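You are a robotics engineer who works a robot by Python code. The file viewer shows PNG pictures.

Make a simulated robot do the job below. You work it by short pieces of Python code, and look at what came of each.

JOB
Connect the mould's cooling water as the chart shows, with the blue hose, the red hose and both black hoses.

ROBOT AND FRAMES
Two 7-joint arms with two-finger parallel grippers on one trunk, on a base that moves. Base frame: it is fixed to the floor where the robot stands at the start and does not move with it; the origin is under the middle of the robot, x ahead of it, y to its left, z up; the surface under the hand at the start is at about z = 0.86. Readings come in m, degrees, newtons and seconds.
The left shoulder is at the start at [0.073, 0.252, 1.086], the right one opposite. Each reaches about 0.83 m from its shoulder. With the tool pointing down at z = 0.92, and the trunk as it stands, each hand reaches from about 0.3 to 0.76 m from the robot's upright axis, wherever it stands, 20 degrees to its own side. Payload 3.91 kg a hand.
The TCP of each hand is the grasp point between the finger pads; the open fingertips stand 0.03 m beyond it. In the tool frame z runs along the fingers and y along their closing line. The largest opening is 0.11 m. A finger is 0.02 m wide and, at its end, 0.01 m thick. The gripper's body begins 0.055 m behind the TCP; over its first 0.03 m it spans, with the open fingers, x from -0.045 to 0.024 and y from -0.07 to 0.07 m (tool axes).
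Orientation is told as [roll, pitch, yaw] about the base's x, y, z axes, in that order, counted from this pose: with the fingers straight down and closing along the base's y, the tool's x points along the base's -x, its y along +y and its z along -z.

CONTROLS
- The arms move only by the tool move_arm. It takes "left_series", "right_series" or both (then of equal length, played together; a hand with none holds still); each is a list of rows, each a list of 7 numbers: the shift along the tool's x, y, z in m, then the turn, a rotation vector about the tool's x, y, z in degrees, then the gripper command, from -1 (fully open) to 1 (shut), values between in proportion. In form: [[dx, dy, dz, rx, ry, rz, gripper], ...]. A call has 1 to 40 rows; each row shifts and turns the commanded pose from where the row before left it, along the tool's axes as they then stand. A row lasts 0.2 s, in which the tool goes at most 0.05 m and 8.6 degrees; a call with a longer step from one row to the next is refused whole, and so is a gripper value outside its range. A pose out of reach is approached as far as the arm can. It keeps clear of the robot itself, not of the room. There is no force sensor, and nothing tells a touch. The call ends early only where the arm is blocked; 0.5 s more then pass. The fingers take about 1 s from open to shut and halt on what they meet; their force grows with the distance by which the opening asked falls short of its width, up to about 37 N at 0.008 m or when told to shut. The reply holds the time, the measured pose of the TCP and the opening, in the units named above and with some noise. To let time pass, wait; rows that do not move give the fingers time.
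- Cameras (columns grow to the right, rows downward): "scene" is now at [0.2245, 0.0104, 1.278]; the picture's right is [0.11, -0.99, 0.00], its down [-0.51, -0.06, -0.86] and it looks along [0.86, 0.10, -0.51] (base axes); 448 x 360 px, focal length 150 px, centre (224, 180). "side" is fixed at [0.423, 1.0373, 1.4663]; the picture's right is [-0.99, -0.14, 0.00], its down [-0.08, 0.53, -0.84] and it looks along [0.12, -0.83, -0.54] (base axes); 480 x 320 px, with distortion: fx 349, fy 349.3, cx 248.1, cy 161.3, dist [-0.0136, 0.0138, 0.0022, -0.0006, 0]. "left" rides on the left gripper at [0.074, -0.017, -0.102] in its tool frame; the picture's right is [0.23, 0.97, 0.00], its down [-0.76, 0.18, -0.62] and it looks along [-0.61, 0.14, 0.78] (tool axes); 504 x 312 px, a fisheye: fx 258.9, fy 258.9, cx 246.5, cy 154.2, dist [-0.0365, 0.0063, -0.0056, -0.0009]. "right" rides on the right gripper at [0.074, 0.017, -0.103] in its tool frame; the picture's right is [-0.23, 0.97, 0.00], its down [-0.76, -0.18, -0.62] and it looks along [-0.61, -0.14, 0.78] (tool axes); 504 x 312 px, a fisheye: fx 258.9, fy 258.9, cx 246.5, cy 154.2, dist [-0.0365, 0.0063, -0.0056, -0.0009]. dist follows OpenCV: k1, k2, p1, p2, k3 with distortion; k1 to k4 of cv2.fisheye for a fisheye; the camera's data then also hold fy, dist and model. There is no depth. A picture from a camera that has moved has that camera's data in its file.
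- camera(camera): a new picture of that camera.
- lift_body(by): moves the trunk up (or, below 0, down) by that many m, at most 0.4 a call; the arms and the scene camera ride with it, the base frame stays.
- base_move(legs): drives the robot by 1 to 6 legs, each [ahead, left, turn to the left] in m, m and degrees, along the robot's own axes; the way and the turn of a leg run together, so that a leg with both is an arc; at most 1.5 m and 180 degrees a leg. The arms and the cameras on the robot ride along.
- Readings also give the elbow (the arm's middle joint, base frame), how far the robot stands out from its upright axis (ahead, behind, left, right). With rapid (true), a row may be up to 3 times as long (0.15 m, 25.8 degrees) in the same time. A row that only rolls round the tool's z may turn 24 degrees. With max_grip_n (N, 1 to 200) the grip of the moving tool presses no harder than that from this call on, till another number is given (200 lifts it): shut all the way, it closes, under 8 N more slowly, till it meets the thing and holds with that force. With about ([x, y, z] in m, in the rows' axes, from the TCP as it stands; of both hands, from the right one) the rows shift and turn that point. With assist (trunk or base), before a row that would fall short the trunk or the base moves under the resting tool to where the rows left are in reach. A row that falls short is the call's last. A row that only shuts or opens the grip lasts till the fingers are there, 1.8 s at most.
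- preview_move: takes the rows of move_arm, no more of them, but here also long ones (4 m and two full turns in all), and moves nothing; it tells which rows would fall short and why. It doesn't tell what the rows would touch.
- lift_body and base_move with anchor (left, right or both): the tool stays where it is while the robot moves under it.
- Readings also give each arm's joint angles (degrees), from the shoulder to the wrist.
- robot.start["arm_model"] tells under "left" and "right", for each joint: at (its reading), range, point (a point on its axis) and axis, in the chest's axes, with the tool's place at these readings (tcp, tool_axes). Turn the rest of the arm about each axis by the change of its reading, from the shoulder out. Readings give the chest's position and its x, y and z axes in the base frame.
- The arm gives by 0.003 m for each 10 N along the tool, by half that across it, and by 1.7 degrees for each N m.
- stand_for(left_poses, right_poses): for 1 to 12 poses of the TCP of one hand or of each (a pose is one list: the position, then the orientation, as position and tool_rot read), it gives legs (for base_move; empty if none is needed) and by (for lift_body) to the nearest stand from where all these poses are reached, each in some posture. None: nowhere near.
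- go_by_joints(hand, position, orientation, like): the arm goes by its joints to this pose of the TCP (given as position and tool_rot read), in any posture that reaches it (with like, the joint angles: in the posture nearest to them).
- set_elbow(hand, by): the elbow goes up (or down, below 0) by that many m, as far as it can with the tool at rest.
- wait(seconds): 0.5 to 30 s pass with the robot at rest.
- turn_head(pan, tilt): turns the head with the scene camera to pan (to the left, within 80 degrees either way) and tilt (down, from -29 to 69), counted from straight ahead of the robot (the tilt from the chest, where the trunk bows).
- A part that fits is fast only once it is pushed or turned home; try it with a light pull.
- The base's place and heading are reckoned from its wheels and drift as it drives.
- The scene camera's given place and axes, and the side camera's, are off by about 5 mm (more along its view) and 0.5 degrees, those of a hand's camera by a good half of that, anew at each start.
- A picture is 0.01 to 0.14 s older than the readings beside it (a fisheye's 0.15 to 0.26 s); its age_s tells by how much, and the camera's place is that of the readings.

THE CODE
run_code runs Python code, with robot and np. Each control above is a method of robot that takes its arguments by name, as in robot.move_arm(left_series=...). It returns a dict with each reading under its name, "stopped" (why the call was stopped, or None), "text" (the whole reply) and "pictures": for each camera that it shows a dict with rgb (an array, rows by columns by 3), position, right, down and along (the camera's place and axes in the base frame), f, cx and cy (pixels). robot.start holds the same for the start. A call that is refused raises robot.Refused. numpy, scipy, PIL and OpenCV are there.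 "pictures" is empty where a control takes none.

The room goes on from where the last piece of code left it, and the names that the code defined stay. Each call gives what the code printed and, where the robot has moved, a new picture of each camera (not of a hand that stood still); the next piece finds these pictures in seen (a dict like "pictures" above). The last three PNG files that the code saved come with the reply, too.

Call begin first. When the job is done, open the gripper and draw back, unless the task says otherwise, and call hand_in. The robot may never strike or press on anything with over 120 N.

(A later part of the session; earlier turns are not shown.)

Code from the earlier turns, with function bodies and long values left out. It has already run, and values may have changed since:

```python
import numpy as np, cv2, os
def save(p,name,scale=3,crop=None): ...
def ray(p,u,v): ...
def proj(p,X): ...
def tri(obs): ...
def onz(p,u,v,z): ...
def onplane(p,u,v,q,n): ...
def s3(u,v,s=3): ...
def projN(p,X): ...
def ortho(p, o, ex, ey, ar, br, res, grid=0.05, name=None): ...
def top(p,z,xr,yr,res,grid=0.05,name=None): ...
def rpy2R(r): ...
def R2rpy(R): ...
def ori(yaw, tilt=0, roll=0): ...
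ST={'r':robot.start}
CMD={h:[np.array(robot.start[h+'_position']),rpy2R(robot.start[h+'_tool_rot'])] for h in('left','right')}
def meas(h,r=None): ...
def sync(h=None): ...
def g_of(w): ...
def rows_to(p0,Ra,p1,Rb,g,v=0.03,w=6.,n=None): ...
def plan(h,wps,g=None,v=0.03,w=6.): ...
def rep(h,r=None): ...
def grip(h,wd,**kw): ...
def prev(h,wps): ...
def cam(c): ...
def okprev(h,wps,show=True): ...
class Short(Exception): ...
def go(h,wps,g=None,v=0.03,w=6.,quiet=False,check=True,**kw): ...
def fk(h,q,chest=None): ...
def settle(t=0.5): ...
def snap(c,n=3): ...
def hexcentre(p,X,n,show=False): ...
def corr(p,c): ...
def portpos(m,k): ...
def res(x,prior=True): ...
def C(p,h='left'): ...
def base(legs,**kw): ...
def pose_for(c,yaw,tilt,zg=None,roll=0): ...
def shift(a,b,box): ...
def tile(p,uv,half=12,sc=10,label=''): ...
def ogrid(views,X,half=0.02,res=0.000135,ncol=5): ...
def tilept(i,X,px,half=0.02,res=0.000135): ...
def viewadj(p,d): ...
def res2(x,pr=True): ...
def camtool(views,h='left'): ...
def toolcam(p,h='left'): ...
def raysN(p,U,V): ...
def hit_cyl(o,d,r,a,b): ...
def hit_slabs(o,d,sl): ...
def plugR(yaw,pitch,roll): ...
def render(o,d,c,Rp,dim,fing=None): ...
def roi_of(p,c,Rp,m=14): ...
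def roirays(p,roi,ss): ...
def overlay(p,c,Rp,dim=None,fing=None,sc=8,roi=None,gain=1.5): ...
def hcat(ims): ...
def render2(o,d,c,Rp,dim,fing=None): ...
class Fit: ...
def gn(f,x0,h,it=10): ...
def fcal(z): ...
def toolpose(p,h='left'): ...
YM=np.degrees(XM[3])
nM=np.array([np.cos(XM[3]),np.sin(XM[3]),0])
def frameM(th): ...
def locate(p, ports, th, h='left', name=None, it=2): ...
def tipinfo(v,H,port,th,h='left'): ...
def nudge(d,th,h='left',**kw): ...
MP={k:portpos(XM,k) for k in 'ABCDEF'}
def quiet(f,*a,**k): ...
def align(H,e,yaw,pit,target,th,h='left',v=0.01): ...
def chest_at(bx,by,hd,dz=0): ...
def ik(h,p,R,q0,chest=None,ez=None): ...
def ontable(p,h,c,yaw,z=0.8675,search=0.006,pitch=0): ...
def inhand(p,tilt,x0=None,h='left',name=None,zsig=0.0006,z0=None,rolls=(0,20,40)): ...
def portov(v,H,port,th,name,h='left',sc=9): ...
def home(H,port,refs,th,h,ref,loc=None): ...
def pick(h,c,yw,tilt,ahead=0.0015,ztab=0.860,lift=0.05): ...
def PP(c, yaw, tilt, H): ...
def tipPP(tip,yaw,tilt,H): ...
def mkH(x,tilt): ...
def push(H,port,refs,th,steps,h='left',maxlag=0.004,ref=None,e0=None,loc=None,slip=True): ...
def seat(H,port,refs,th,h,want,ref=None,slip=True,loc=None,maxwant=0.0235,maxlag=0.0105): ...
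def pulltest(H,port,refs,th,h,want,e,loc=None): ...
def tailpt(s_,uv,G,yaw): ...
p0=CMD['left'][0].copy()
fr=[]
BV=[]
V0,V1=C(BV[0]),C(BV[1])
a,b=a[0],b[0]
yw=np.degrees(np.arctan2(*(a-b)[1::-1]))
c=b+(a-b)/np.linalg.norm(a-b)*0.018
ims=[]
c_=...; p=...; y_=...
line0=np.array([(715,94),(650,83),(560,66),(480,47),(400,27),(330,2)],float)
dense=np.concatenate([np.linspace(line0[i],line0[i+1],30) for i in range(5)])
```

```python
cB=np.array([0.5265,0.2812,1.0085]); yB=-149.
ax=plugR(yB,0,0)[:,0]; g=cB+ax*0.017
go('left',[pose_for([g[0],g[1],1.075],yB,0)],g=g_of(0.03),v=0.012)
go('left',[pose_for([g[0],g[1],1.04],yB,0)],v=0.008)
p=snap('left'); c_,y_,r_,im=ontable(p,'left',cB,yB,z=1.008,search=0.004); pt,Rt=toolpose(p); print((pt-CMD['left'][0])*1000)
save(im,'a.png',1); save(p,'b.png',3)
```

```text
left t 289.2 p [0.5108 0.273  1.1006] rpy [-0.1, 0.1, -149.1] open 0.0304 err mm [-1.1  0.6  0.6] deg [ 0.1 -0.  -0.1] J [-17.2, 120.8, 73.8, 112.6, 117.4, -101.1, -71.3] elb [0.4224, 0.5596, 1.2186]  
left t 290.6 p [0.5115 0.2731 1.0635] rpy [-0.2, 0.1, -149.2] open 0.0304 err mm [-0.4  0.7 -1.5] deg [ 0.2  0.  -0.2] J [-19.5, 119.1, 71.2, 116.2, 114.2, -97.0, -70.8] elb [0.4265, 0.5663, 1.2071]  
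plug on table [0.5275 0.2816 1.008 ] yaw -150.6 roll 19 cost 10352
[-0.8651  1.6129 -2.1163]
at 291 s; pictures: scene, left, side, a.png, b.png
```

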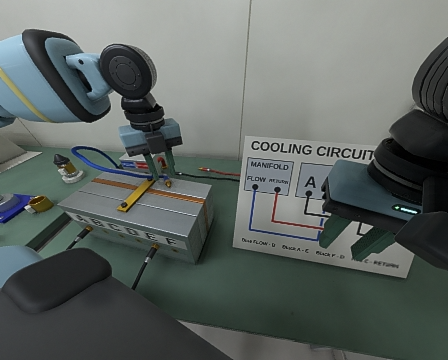

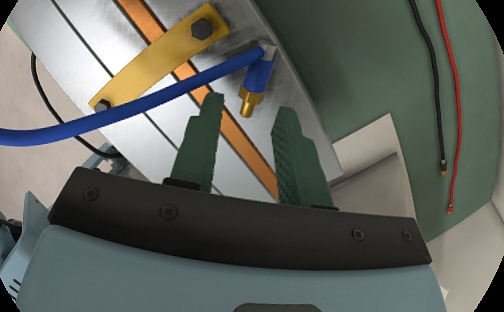

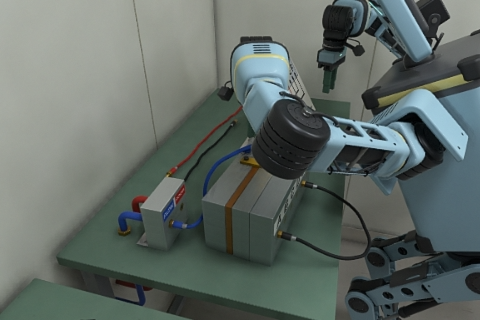

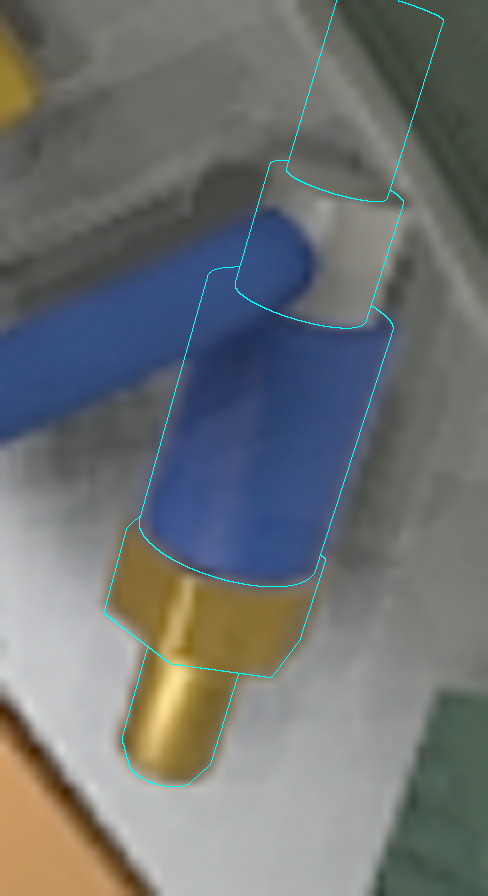

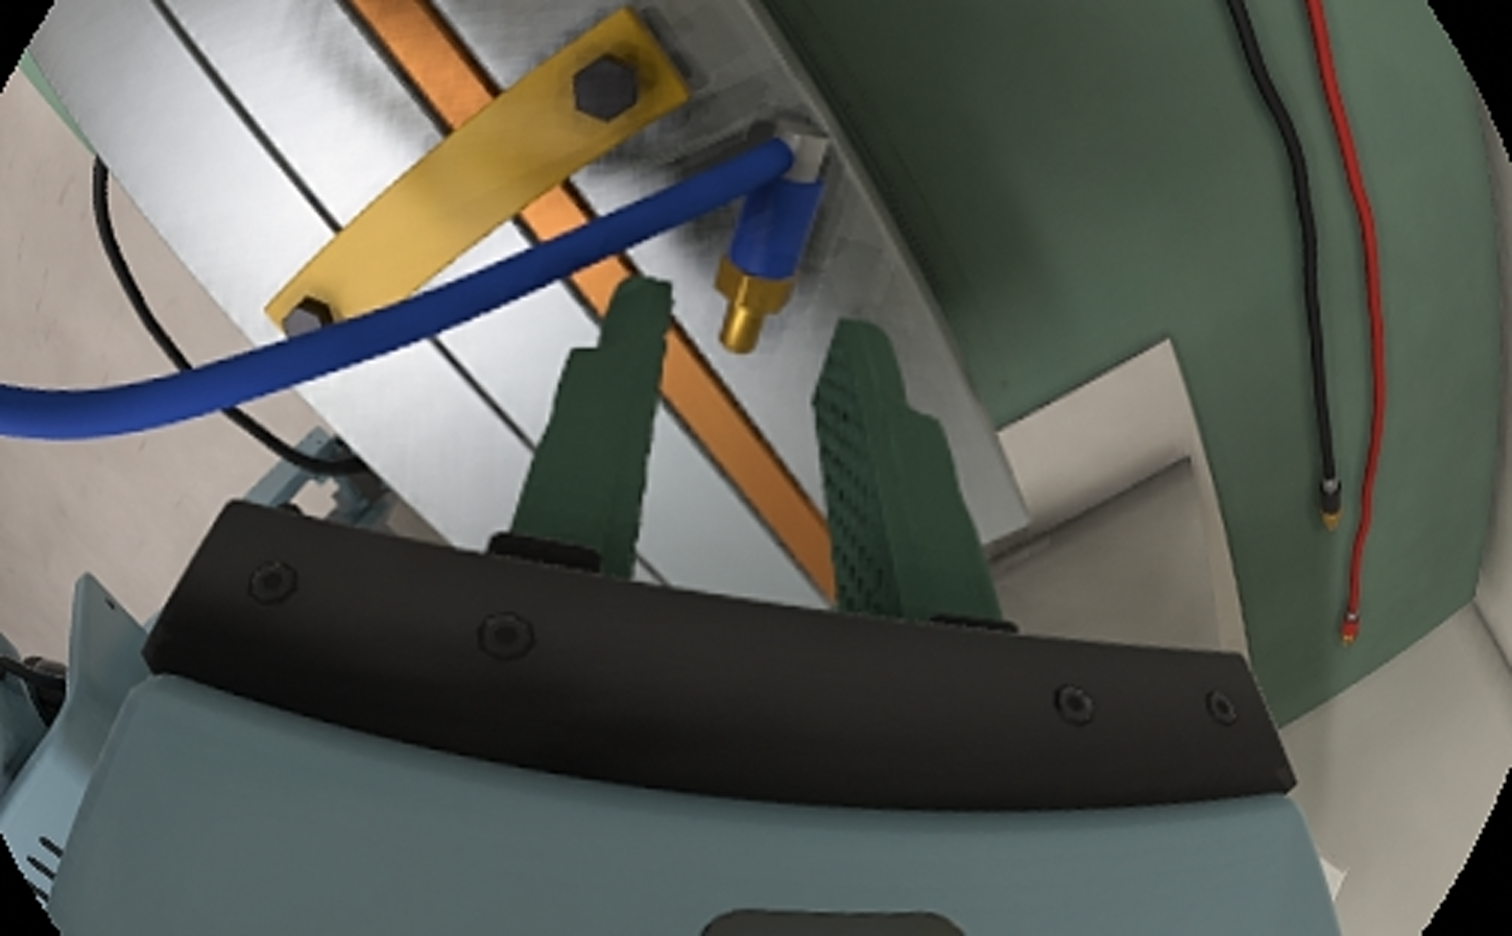

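```python
cB=c_.copy(); yB=-150.; ax=plugR(yB,0,0)[:,0]; g=cB+ax*0.015-(pt-CMD['left'][0])
go('left',[pose_for([g[0],g[1],1.0078],yB,0)],v=0.008,check=False)
p1=snap('left'); grip('left',0); p2=snap('left')
go('left',[pose_for([g[0],g[1],1.03],yB,0),pose_for([0.46,0.25,1.035],-120,0),pose_for([0.425,0.225,1.03],-95,0)],v=0.01,w=4)
p3=snap('left')
save(np.vstack([p['rgb'][:190] for p in (p1,p2,p3)]),'a.png',2.2); save(snap('scene',4),'b.png',6,(30,90,240,240))
```

```text
left t 292.4 p [0.5147 0.2744 1.0331] rpy [-0.1, 0.1, -150.1] open 0.0304 err mm [-0.7  1.9  0.3] deg [ 0.1 -0.  -0.1] J [-23.1, 117.9, 70.6, 118.3, 110.7, -94.1, -71.3] elb [0.427, 0.5672, 1.1895]  
left t 293.7 p [0.5147 0.2743 1.0334] rpy [0.0, 0.1, -150.1] open 0.0141 err mm [-0.7  1.8  0.6] deg [ 0.  -0.1 -0.1] J [-23.0, 117.9, 70.6, 118.3, 110.7, -94.1, -71.3] elb [0.427, 0.5672, 1.1895]  
left t 298.3 p [0.4251 0.2252 1.0547] rpy [-0.3, 0.3, -94.9] open 0.0141 err mm [ 0.1  0.2 -0.3] deg [0.3 0.3 0.1] J [-13.9, 127.0, 68.8, 128.8, 121.2, -87.3, -0.3] elb [0.4272, 0.5327, 1.2453]
at 300 s; pictures: scene, left, side, a.png, b.png
```

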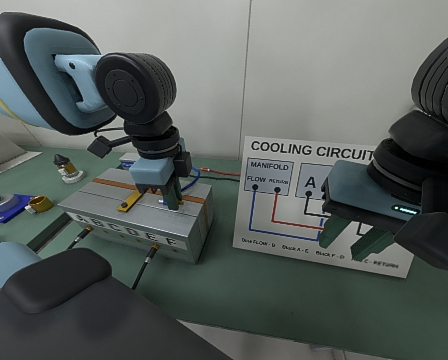

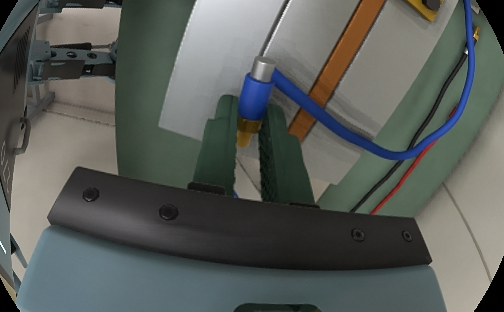

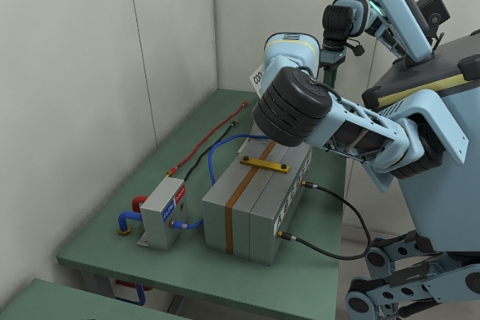

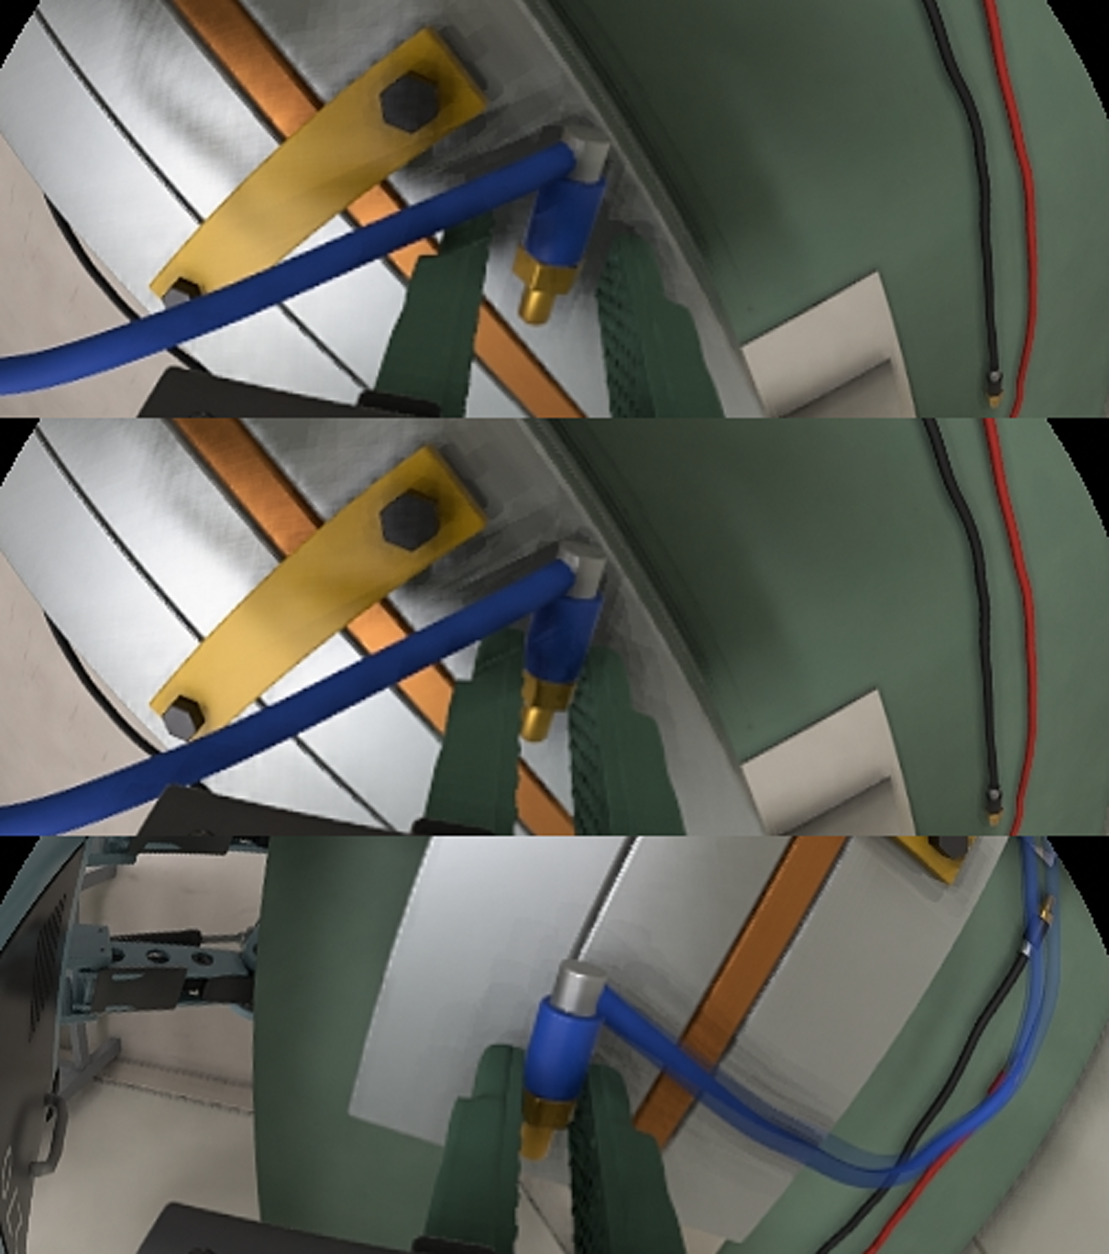

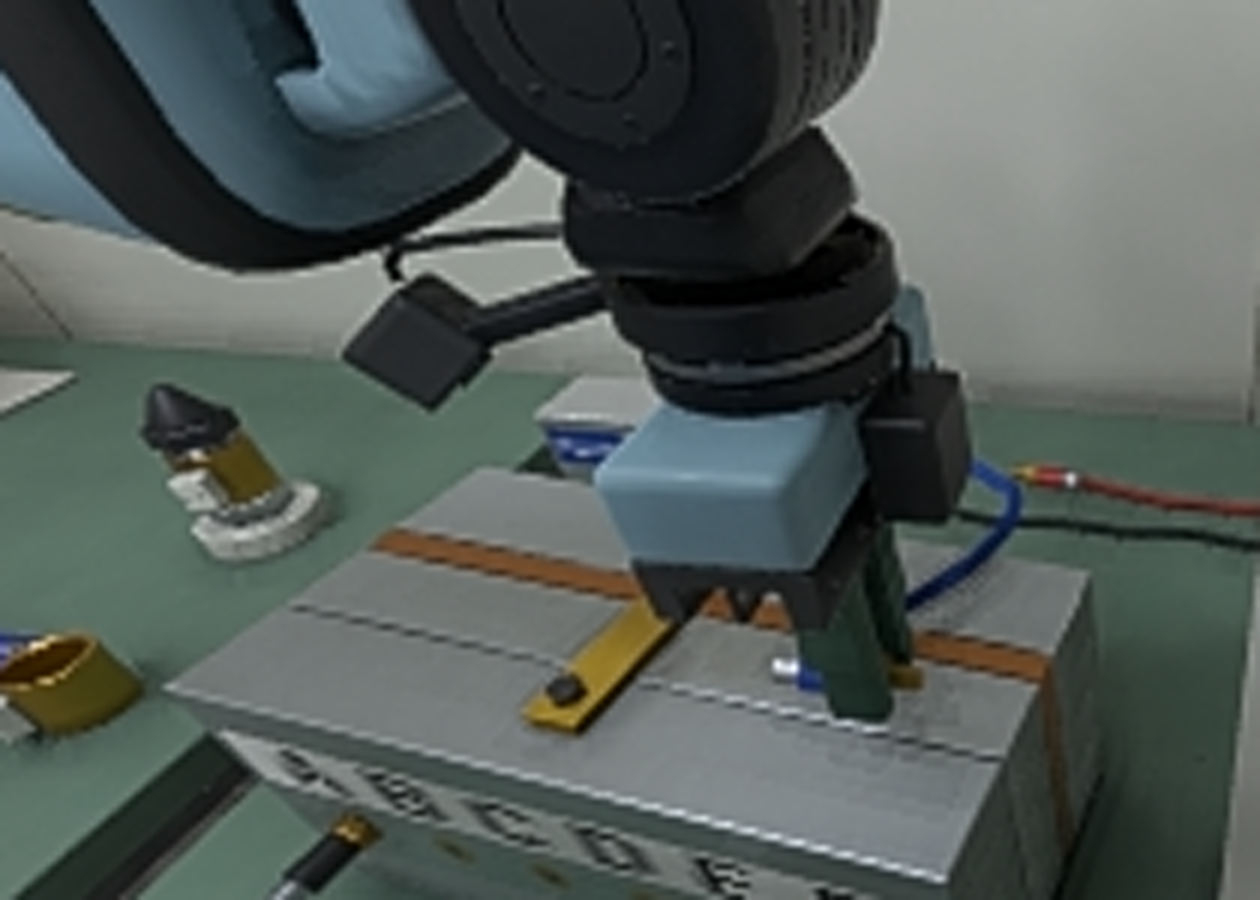

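```python
go('left',[pose_for([0.41,0.25,1.03],-130,0),pose_for([0.405,0.262,1.025],-165,0),pose_for([0.405,0.262,1.0085],-165,0)],v=0.006,w=4)
p1=snap('left'); grip('left',0.022); settle(1.0); p2=snap('left')
save(np.vstack([p['rgb'][:190] for p in (p1,p2)]),'a.png',2.5); save(snap('side',4),'b.png',5,(120,80,340,260))
```

```text
left t 304.5 p [0.4056 0.264  1.0333] rpy [0.0, -0.1, -164.9] open 0.0141 err mm [ 0.6  2.  -0.2] deg [-0.   0.1  0.1] J [-20.1, 117.6, 76.0, 137.3, 117.9, -91.5, -67.0] elb [0.4175, 0.5705, 1.1992]  
left t 310.3 p [0.4056 0.264  1.0334] rpy [0.0, -0.1, -164.9] open 0.0222 err mm [ 0.6  2.  -0.1] deg [-0.   0.1  0.1] J [-20.0, 117.6, 76.0, 137.3, 117.9, -91.5, -67.0] elb [0.4175, 0.5705, 1.1992]
at 312 s; pictures: scene, left, side, a.png, b.png
```

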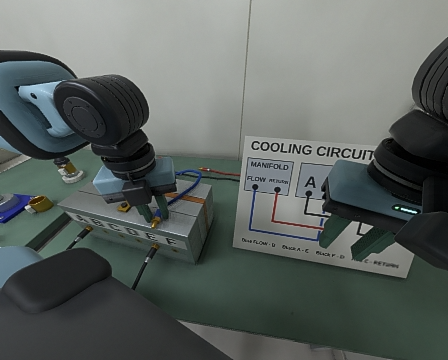

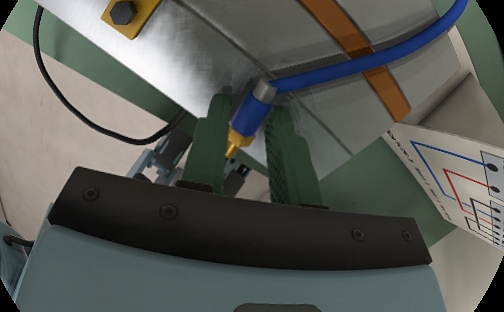

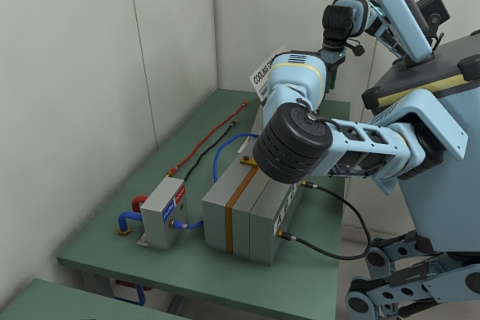

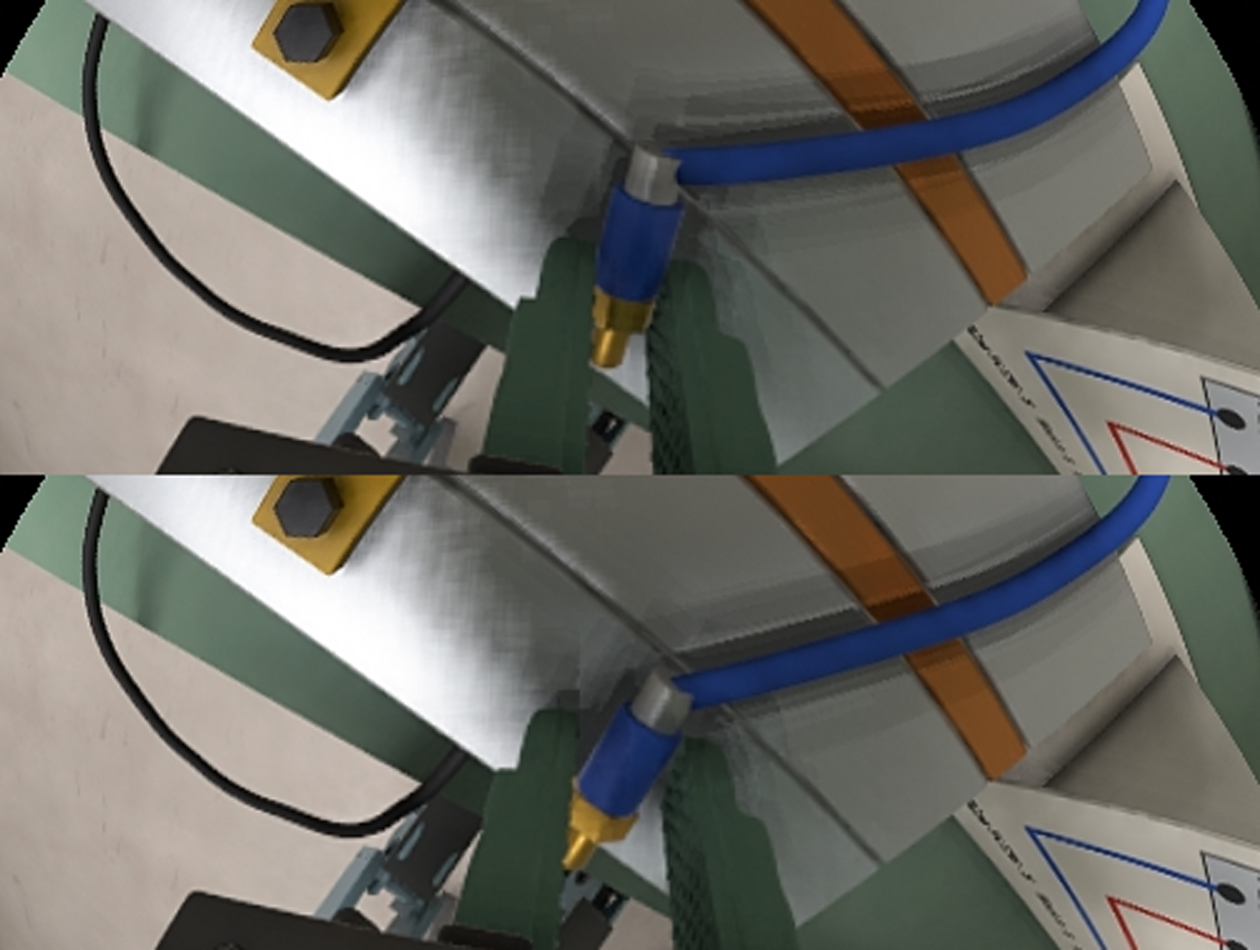

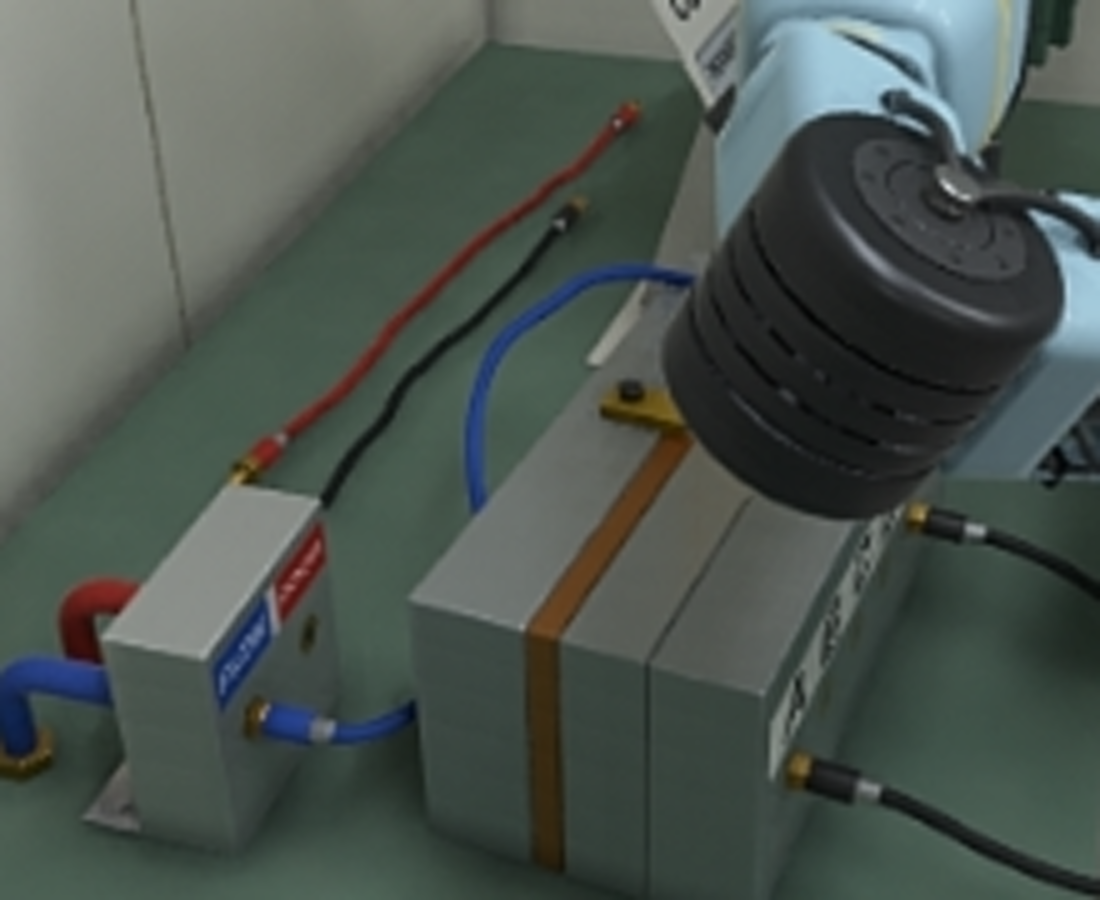

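```python
p=snap('left'); V=C(p)
a=onz(V,*s3(571,866-475,2.5),1.008); b=onz(V,*s3(662,700-475,2.5),1.012); yw=np.degrees(np.arctan2(*(a-b)[1::-1])); c=b+(a-b)/np.linalg.norm(a-b)*0.016; print(a,b,yw,c)
c,yw,rl,im=ontable(p,'left',c,yw,z=1.008,search=0.002); pt,Rt=toolpose(p); off=pt-CMD['left'][0]; print(off*1000)
save(im,'a.png',1)
```

```text
[0.3735 0.2629 1.008 ] [0.4252 0.2669 1.012 ] -175.59995294308064 [0.4093 0.2657 1.0108]
plug on table [0.4079 0.2649 1.008 ] yaw -178.6 roll 7 cost 8769
[-1.5029  2.7785 -0.6622]
at 313 s; pictures: scene, side, a.png
```

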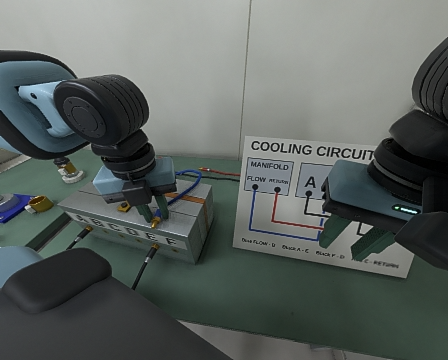

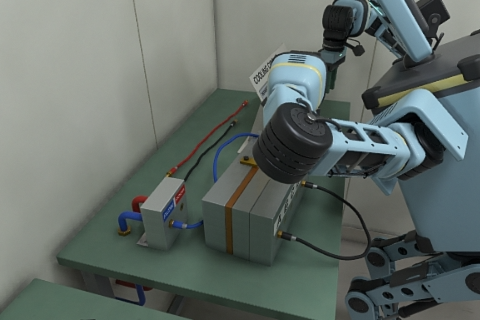

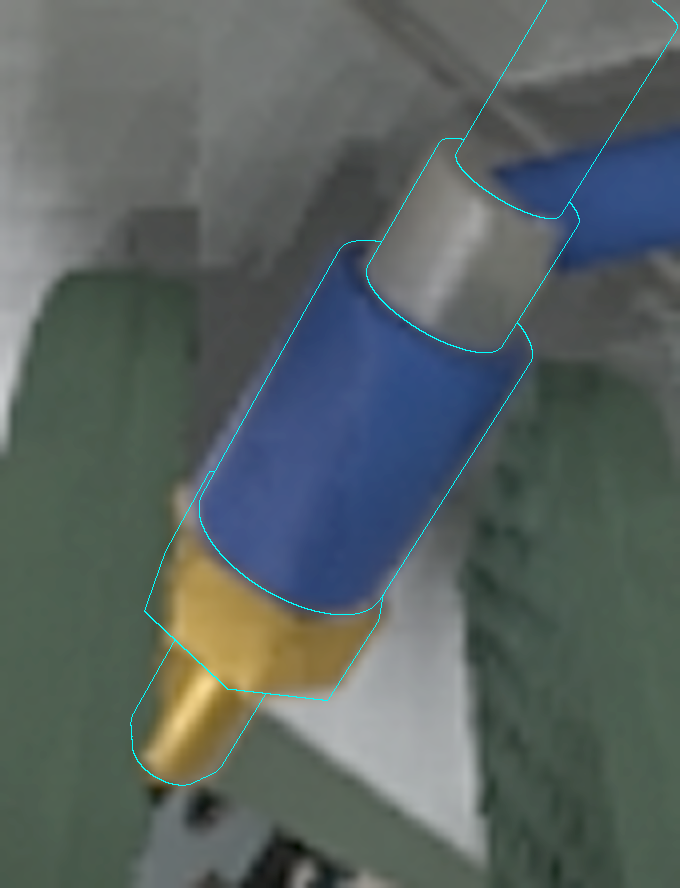

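```python
ax=plugR(yw,0,0)[:,0]; g=c+ax*0.0015-off
go('left',[pose_for([g[0],g[1],1.0095],-172,6),pose_for([g[0],g[1],1.0078],-175,12)],v=0.003,w=3,check=False)
p1=snap('left')
grip('left',0); p=snap('left'); H=inhand(p,12,h='left',z0=0.0,rolls=(0,20,40)); ims=[H['im']]
pt,Rt=toolpose(p); print('plug world',pt+Rt@H['c'])
go('left',[(CMD['left'][0]+[0,0,0.04],None)],v=0.012)
p=snap('left'); H=inhand(p,12,H['x'],z0=0.0); ims.append(H['im']); H['p']=p
save(hcat(ims),'a.png',1); save(p1,'b.png',6,(180,50,330,180))
```

```text
left t 314.5 p [0.4143 0.2632 1.0302] rpy [0.1, -11.7, -174.8] open 0.0222 err mm [ 1.2  0.7 -2.1] deg [-0.1 -0.3  0.2] J [-24.1, 116.5, 75.4, 130.0, 124.7, -92.4, -84.3] elb [0.4255, 0.5724, 1.1858]  
left t 315.8 p [0.4143 0.2632 1.0313] rpy [-0.1, -12.1, -174.9] open 0.015 err mm [ 1.2  0.7 -1. ] deg [0.1 0.1 0.1] J [-24.1, 116.6, 75.4, 129.9, 125.1, -92.4, -84.4] elb [0.4267, 0.5717, 1.1857]  
inhand mm [3.97 0.03 0.15] yaw,pitch,roll [-0.9  1.2 48.8] cost 8821 tip px [234.904 158.991]
plug world [0.404  0.2633 1.0066]
left t 317.4 p [0.4128 0.2632 1.0707] rpy [0.0, -12.1, -174.9] open 0.015 err mm [-0.3  0.7 -1.6] deg [-0.   0.1  0.1] J [-20.9, 117.9, 79.0, 126.3, 130.4, -97.2, -84.0] elb [0.4249, 0.5696, 1.1987]  
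inhand mm [3.97 0.03 0.15] yaw,pitch,roll [-0.9  1.2 48.8] cost 9107 tip px [234.904 158.991]
at 318 s; pictures: scene, left, side, a.png, b.png
```

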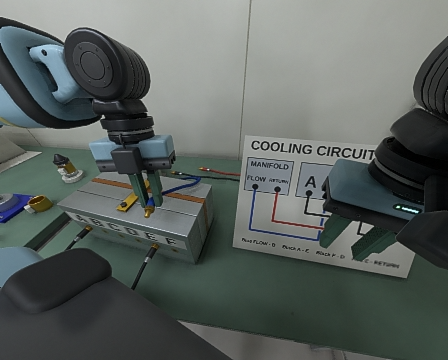

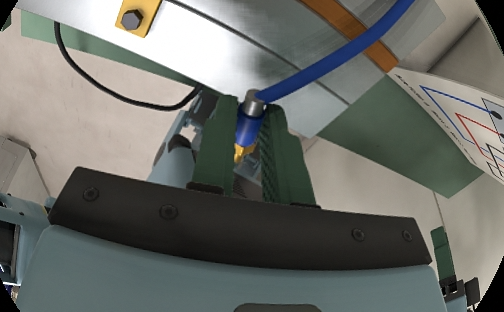

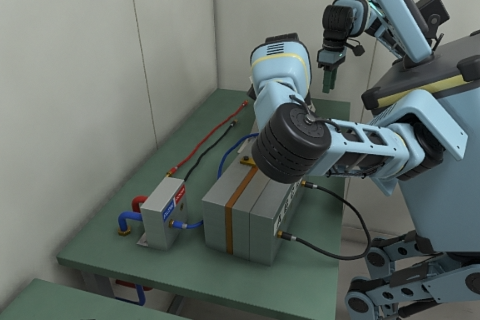

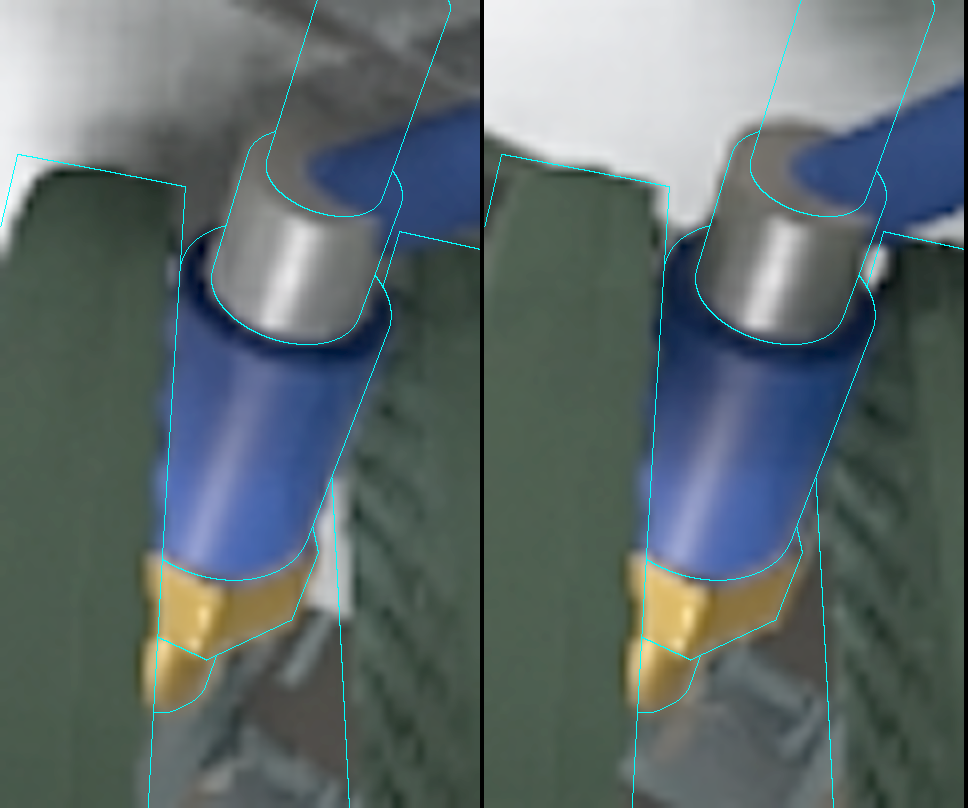

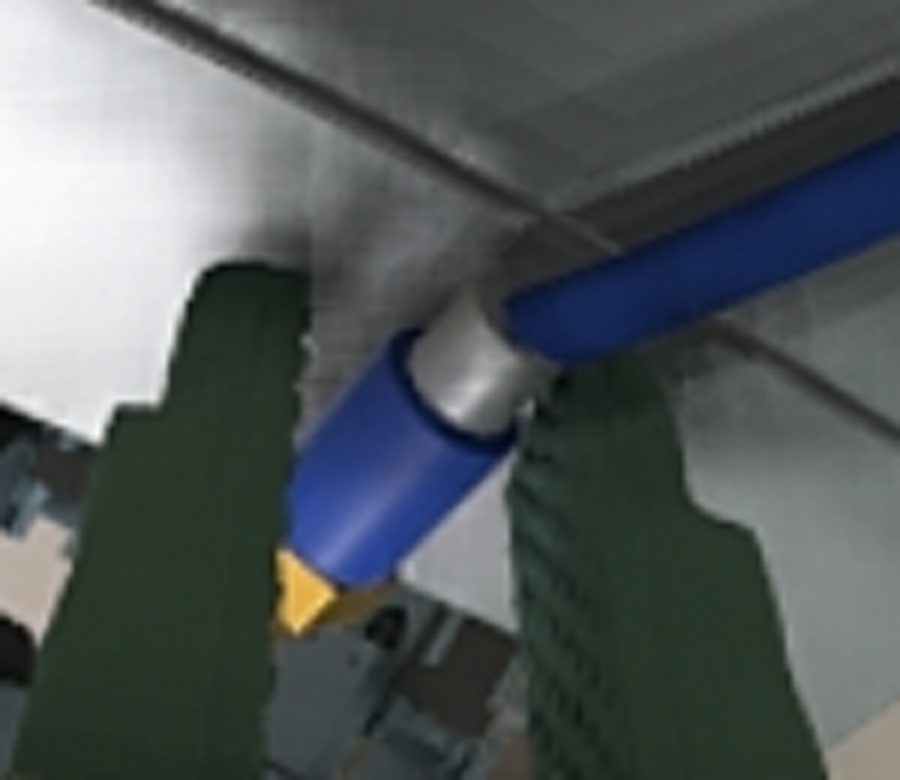

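```python
HBL=H
hd=np.radians(ST['r']['robot x, y, heading'][2])
def wleg(dx,dy,turn=0):
    hd=np.radians(ST['r']['robot x, y, heading'][2]); return [float(dx*np.cos(hd)+dy*np.sin(hd)),float(-dx*np.sin(hd)+dy*np.cos(hd)),float(turn)]
base([wleg(-0.17,0.03)],anchor='left'); rep('left')
w1=[PP([0.40,0.36,1.08],-165,12,H),PP([0.38,0.52,1.06],-150,12,H),PP([0.30,0.68,1.01],-135,12,H)]
w2=[PP([0.28,0.68,0.97],-125,12,H),PP([0.30,0.54,0.97],-70,12,H),PP([0.345,0.455,0.96],YM,12,H),PP(MP['B']-nM*0.06,YM,12,H),PP(MP['B']-nM*0.01,YM,12,H)]
print(okprev('left',w1),okprev('left',w1+w2))
```

```text
base [-0.1665, 0.2093, -24.5] chest [-0.119, 0.1861, 1.0994] L [0.4124, 0.2638, 1.0715] R [0.143, -0.0223, 1.0807] [-0.0113, -0.284, 1.2245]
left t 322.7 p [0.4124 0.2638 1.0715] rpy [0.0, -12.1, -175.0] open 0.015 err mm [0. 0. 0.] deg [0. 0. 0.] J [-29.9, 131.3, 75.5, 88.7, 120.6, -102.7, -109.1] elb [0.2945, 0.5257, 1.2014]  
True True
at 323 s; pictures: scene, right, side
```

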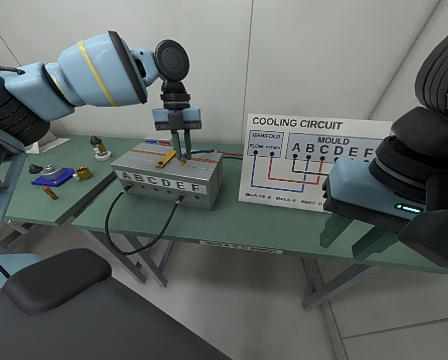

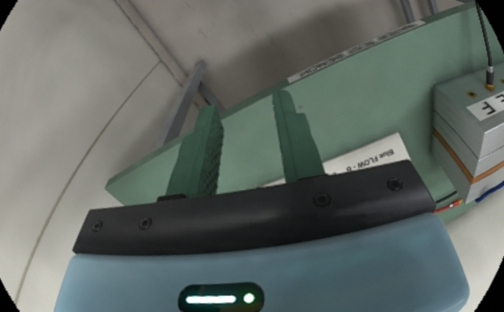

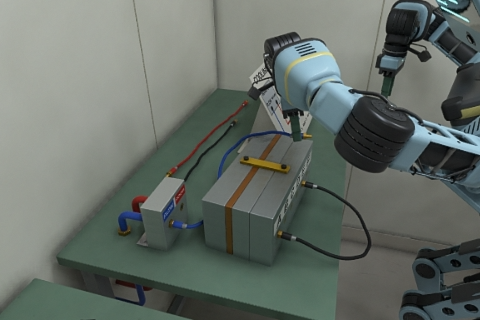

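```python
r=robot.turn_head(pan=45,tilt=36); print(r['head pan, tilt'])
go('left',[PP([0.38,0.36,1.09],-165,12,H),PP([0.33,0.52,1.08],-150,12,H)],v=0.012,w=4)
d1=snap('side'); s1=snap('scene')
go('left',[PP([0.29,0.67,1.02],-135,12,H)],v=0.012,w=4)
d2=snap('side'); s2=snap('scene')
save(np.hstack([d1['rgb'][60:320,100:400],d2['rgb'][60:320,100:400]]),'a.png',2.6)
save(np.hstack([s1['rgb'][80:260,80:300],s2['rgb'][80:260,80:300]]),'b.png',3.5)
```

```text
[45.0, 36.1]
left t 329.4 p [0.3393 0.5248 1.1037] rpy [0.0, -11.8, -150.3] open 0.015 err mm [ 1.4  0.2 -0.6] deg [ 0.1 -0.2 -0.3] J [54.4, 102.2, 1.9, 103.9, 120.6, -115.6, -105.5] elb [0.1383, 0.703, 1.1657]  
left t 333.7 p [0.2985 0.6768 1.0444] rpy [0.3, -12.1, -135.2] open 0.015 err mm [2.  0.3 0.1] deg [-0.3 -0.1 -0.1] J [80.0, 124.6, -50.3, 99.1, 121.7, -98.0, -127.0] elb [0.0175, 0.7161, 1.2148]
at 335 s; pictures: scene, left, side, a.png, b.png
```

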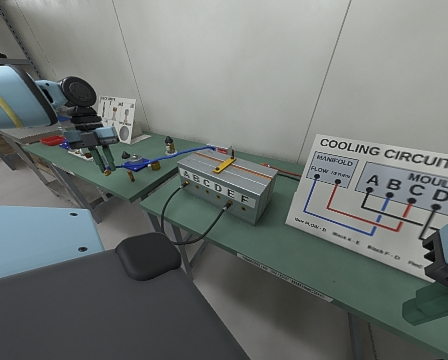

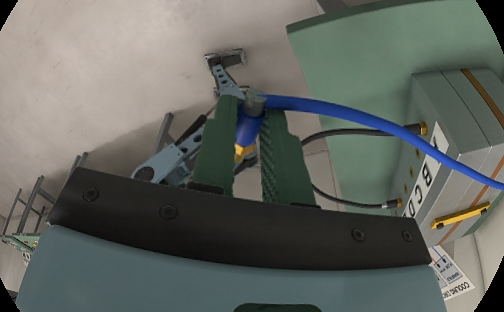

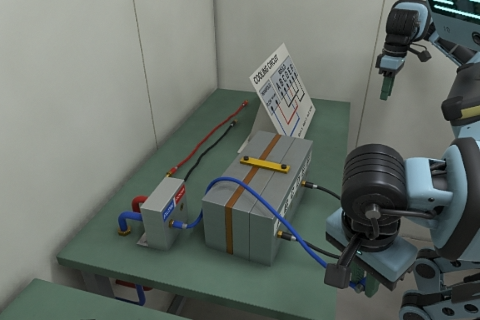

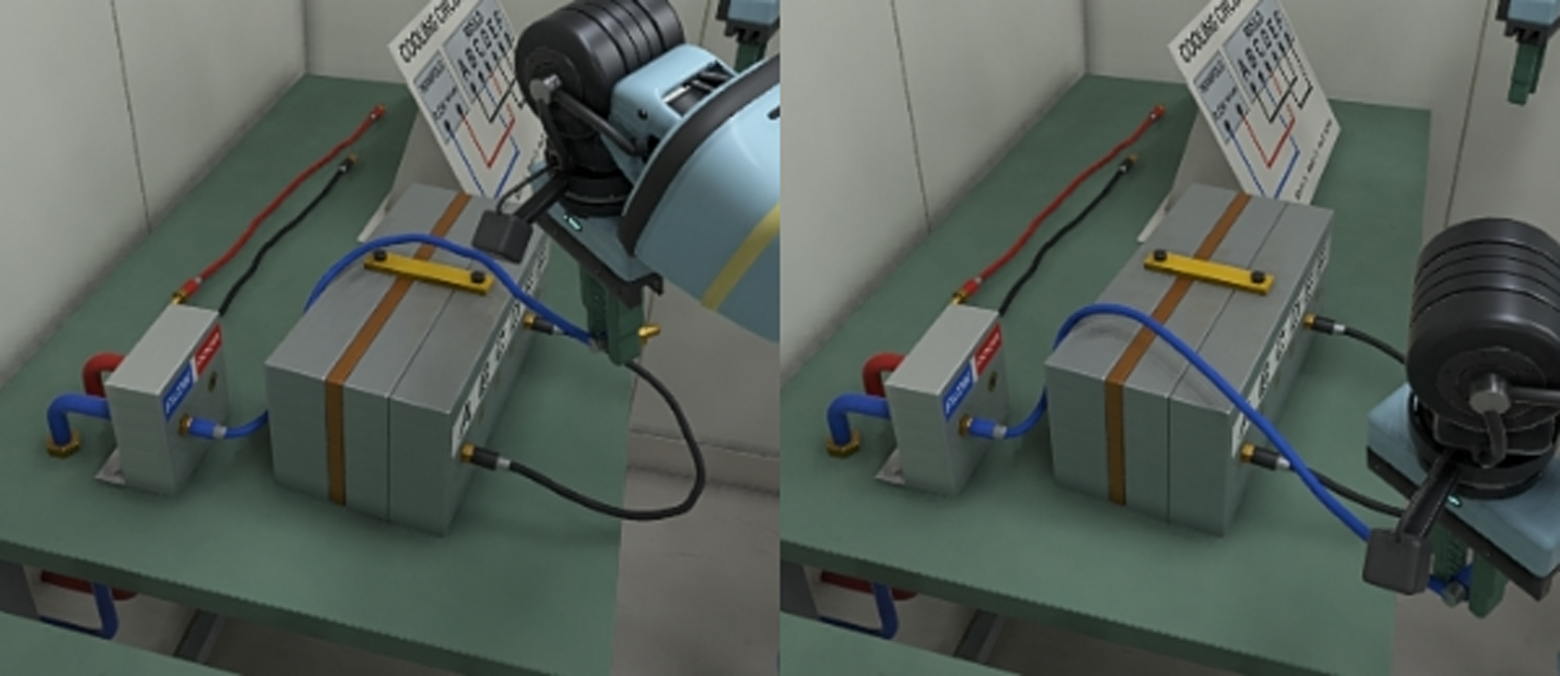

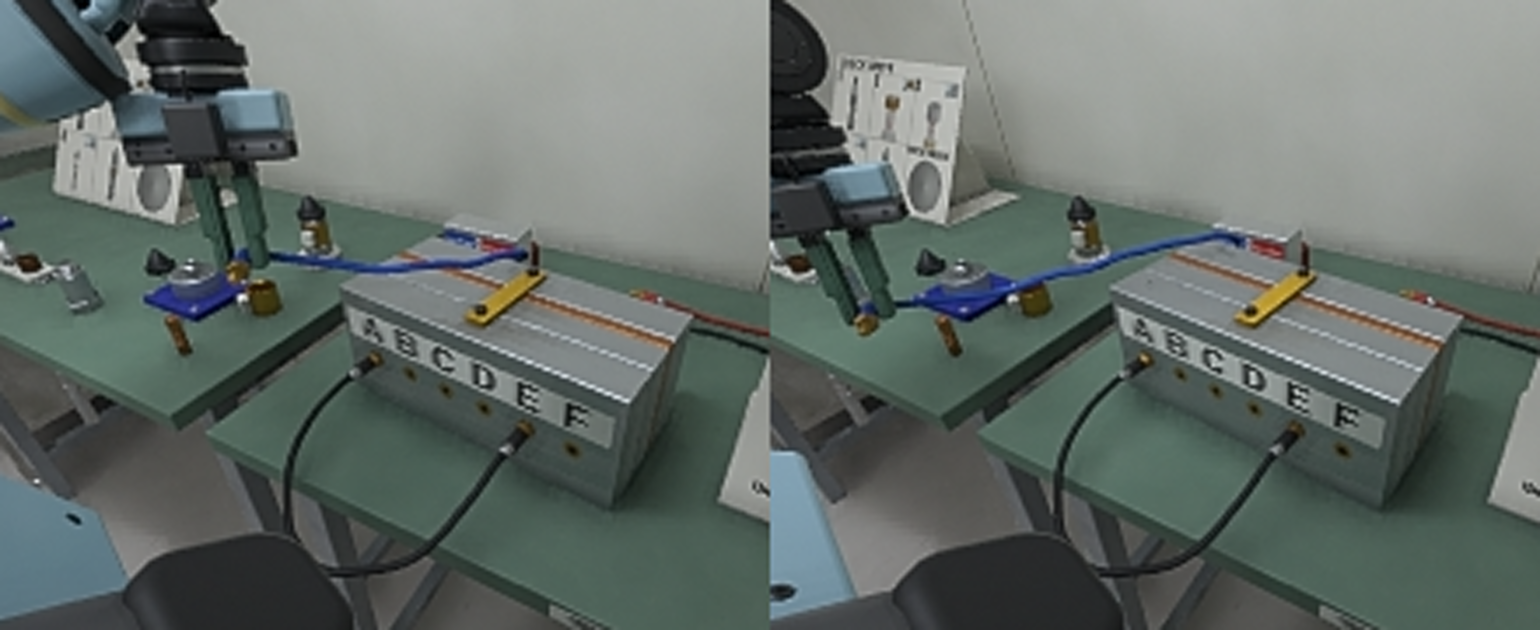

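```python
go('left',[PP([0.33,0.76,1.07],-135,12,H),PP([0.38,0.82,1.07],-135,12,H)],v=0.008,w=4)
settle(1.0); d2=snap('side'); s2=snap('scene')
save(d2,'a.png',3); save(s2,'b.png',5,(40,80,300,260))
```

```text
left t 339.9 p [0.3889 0.8268 1.0949] rpy [0.0, -12.0, -135.2] open 0.015 err mm [2.4 0.3 0.6] deg [-0.   0.  -0.2] J [14.4, 113.4, -6.5, 23.8, 122.6, -113.2, -170.7] elb [0.1925, 0.6579, 1.204]
at 342 s; pictures: scene, left, side, a.png, b.png
```

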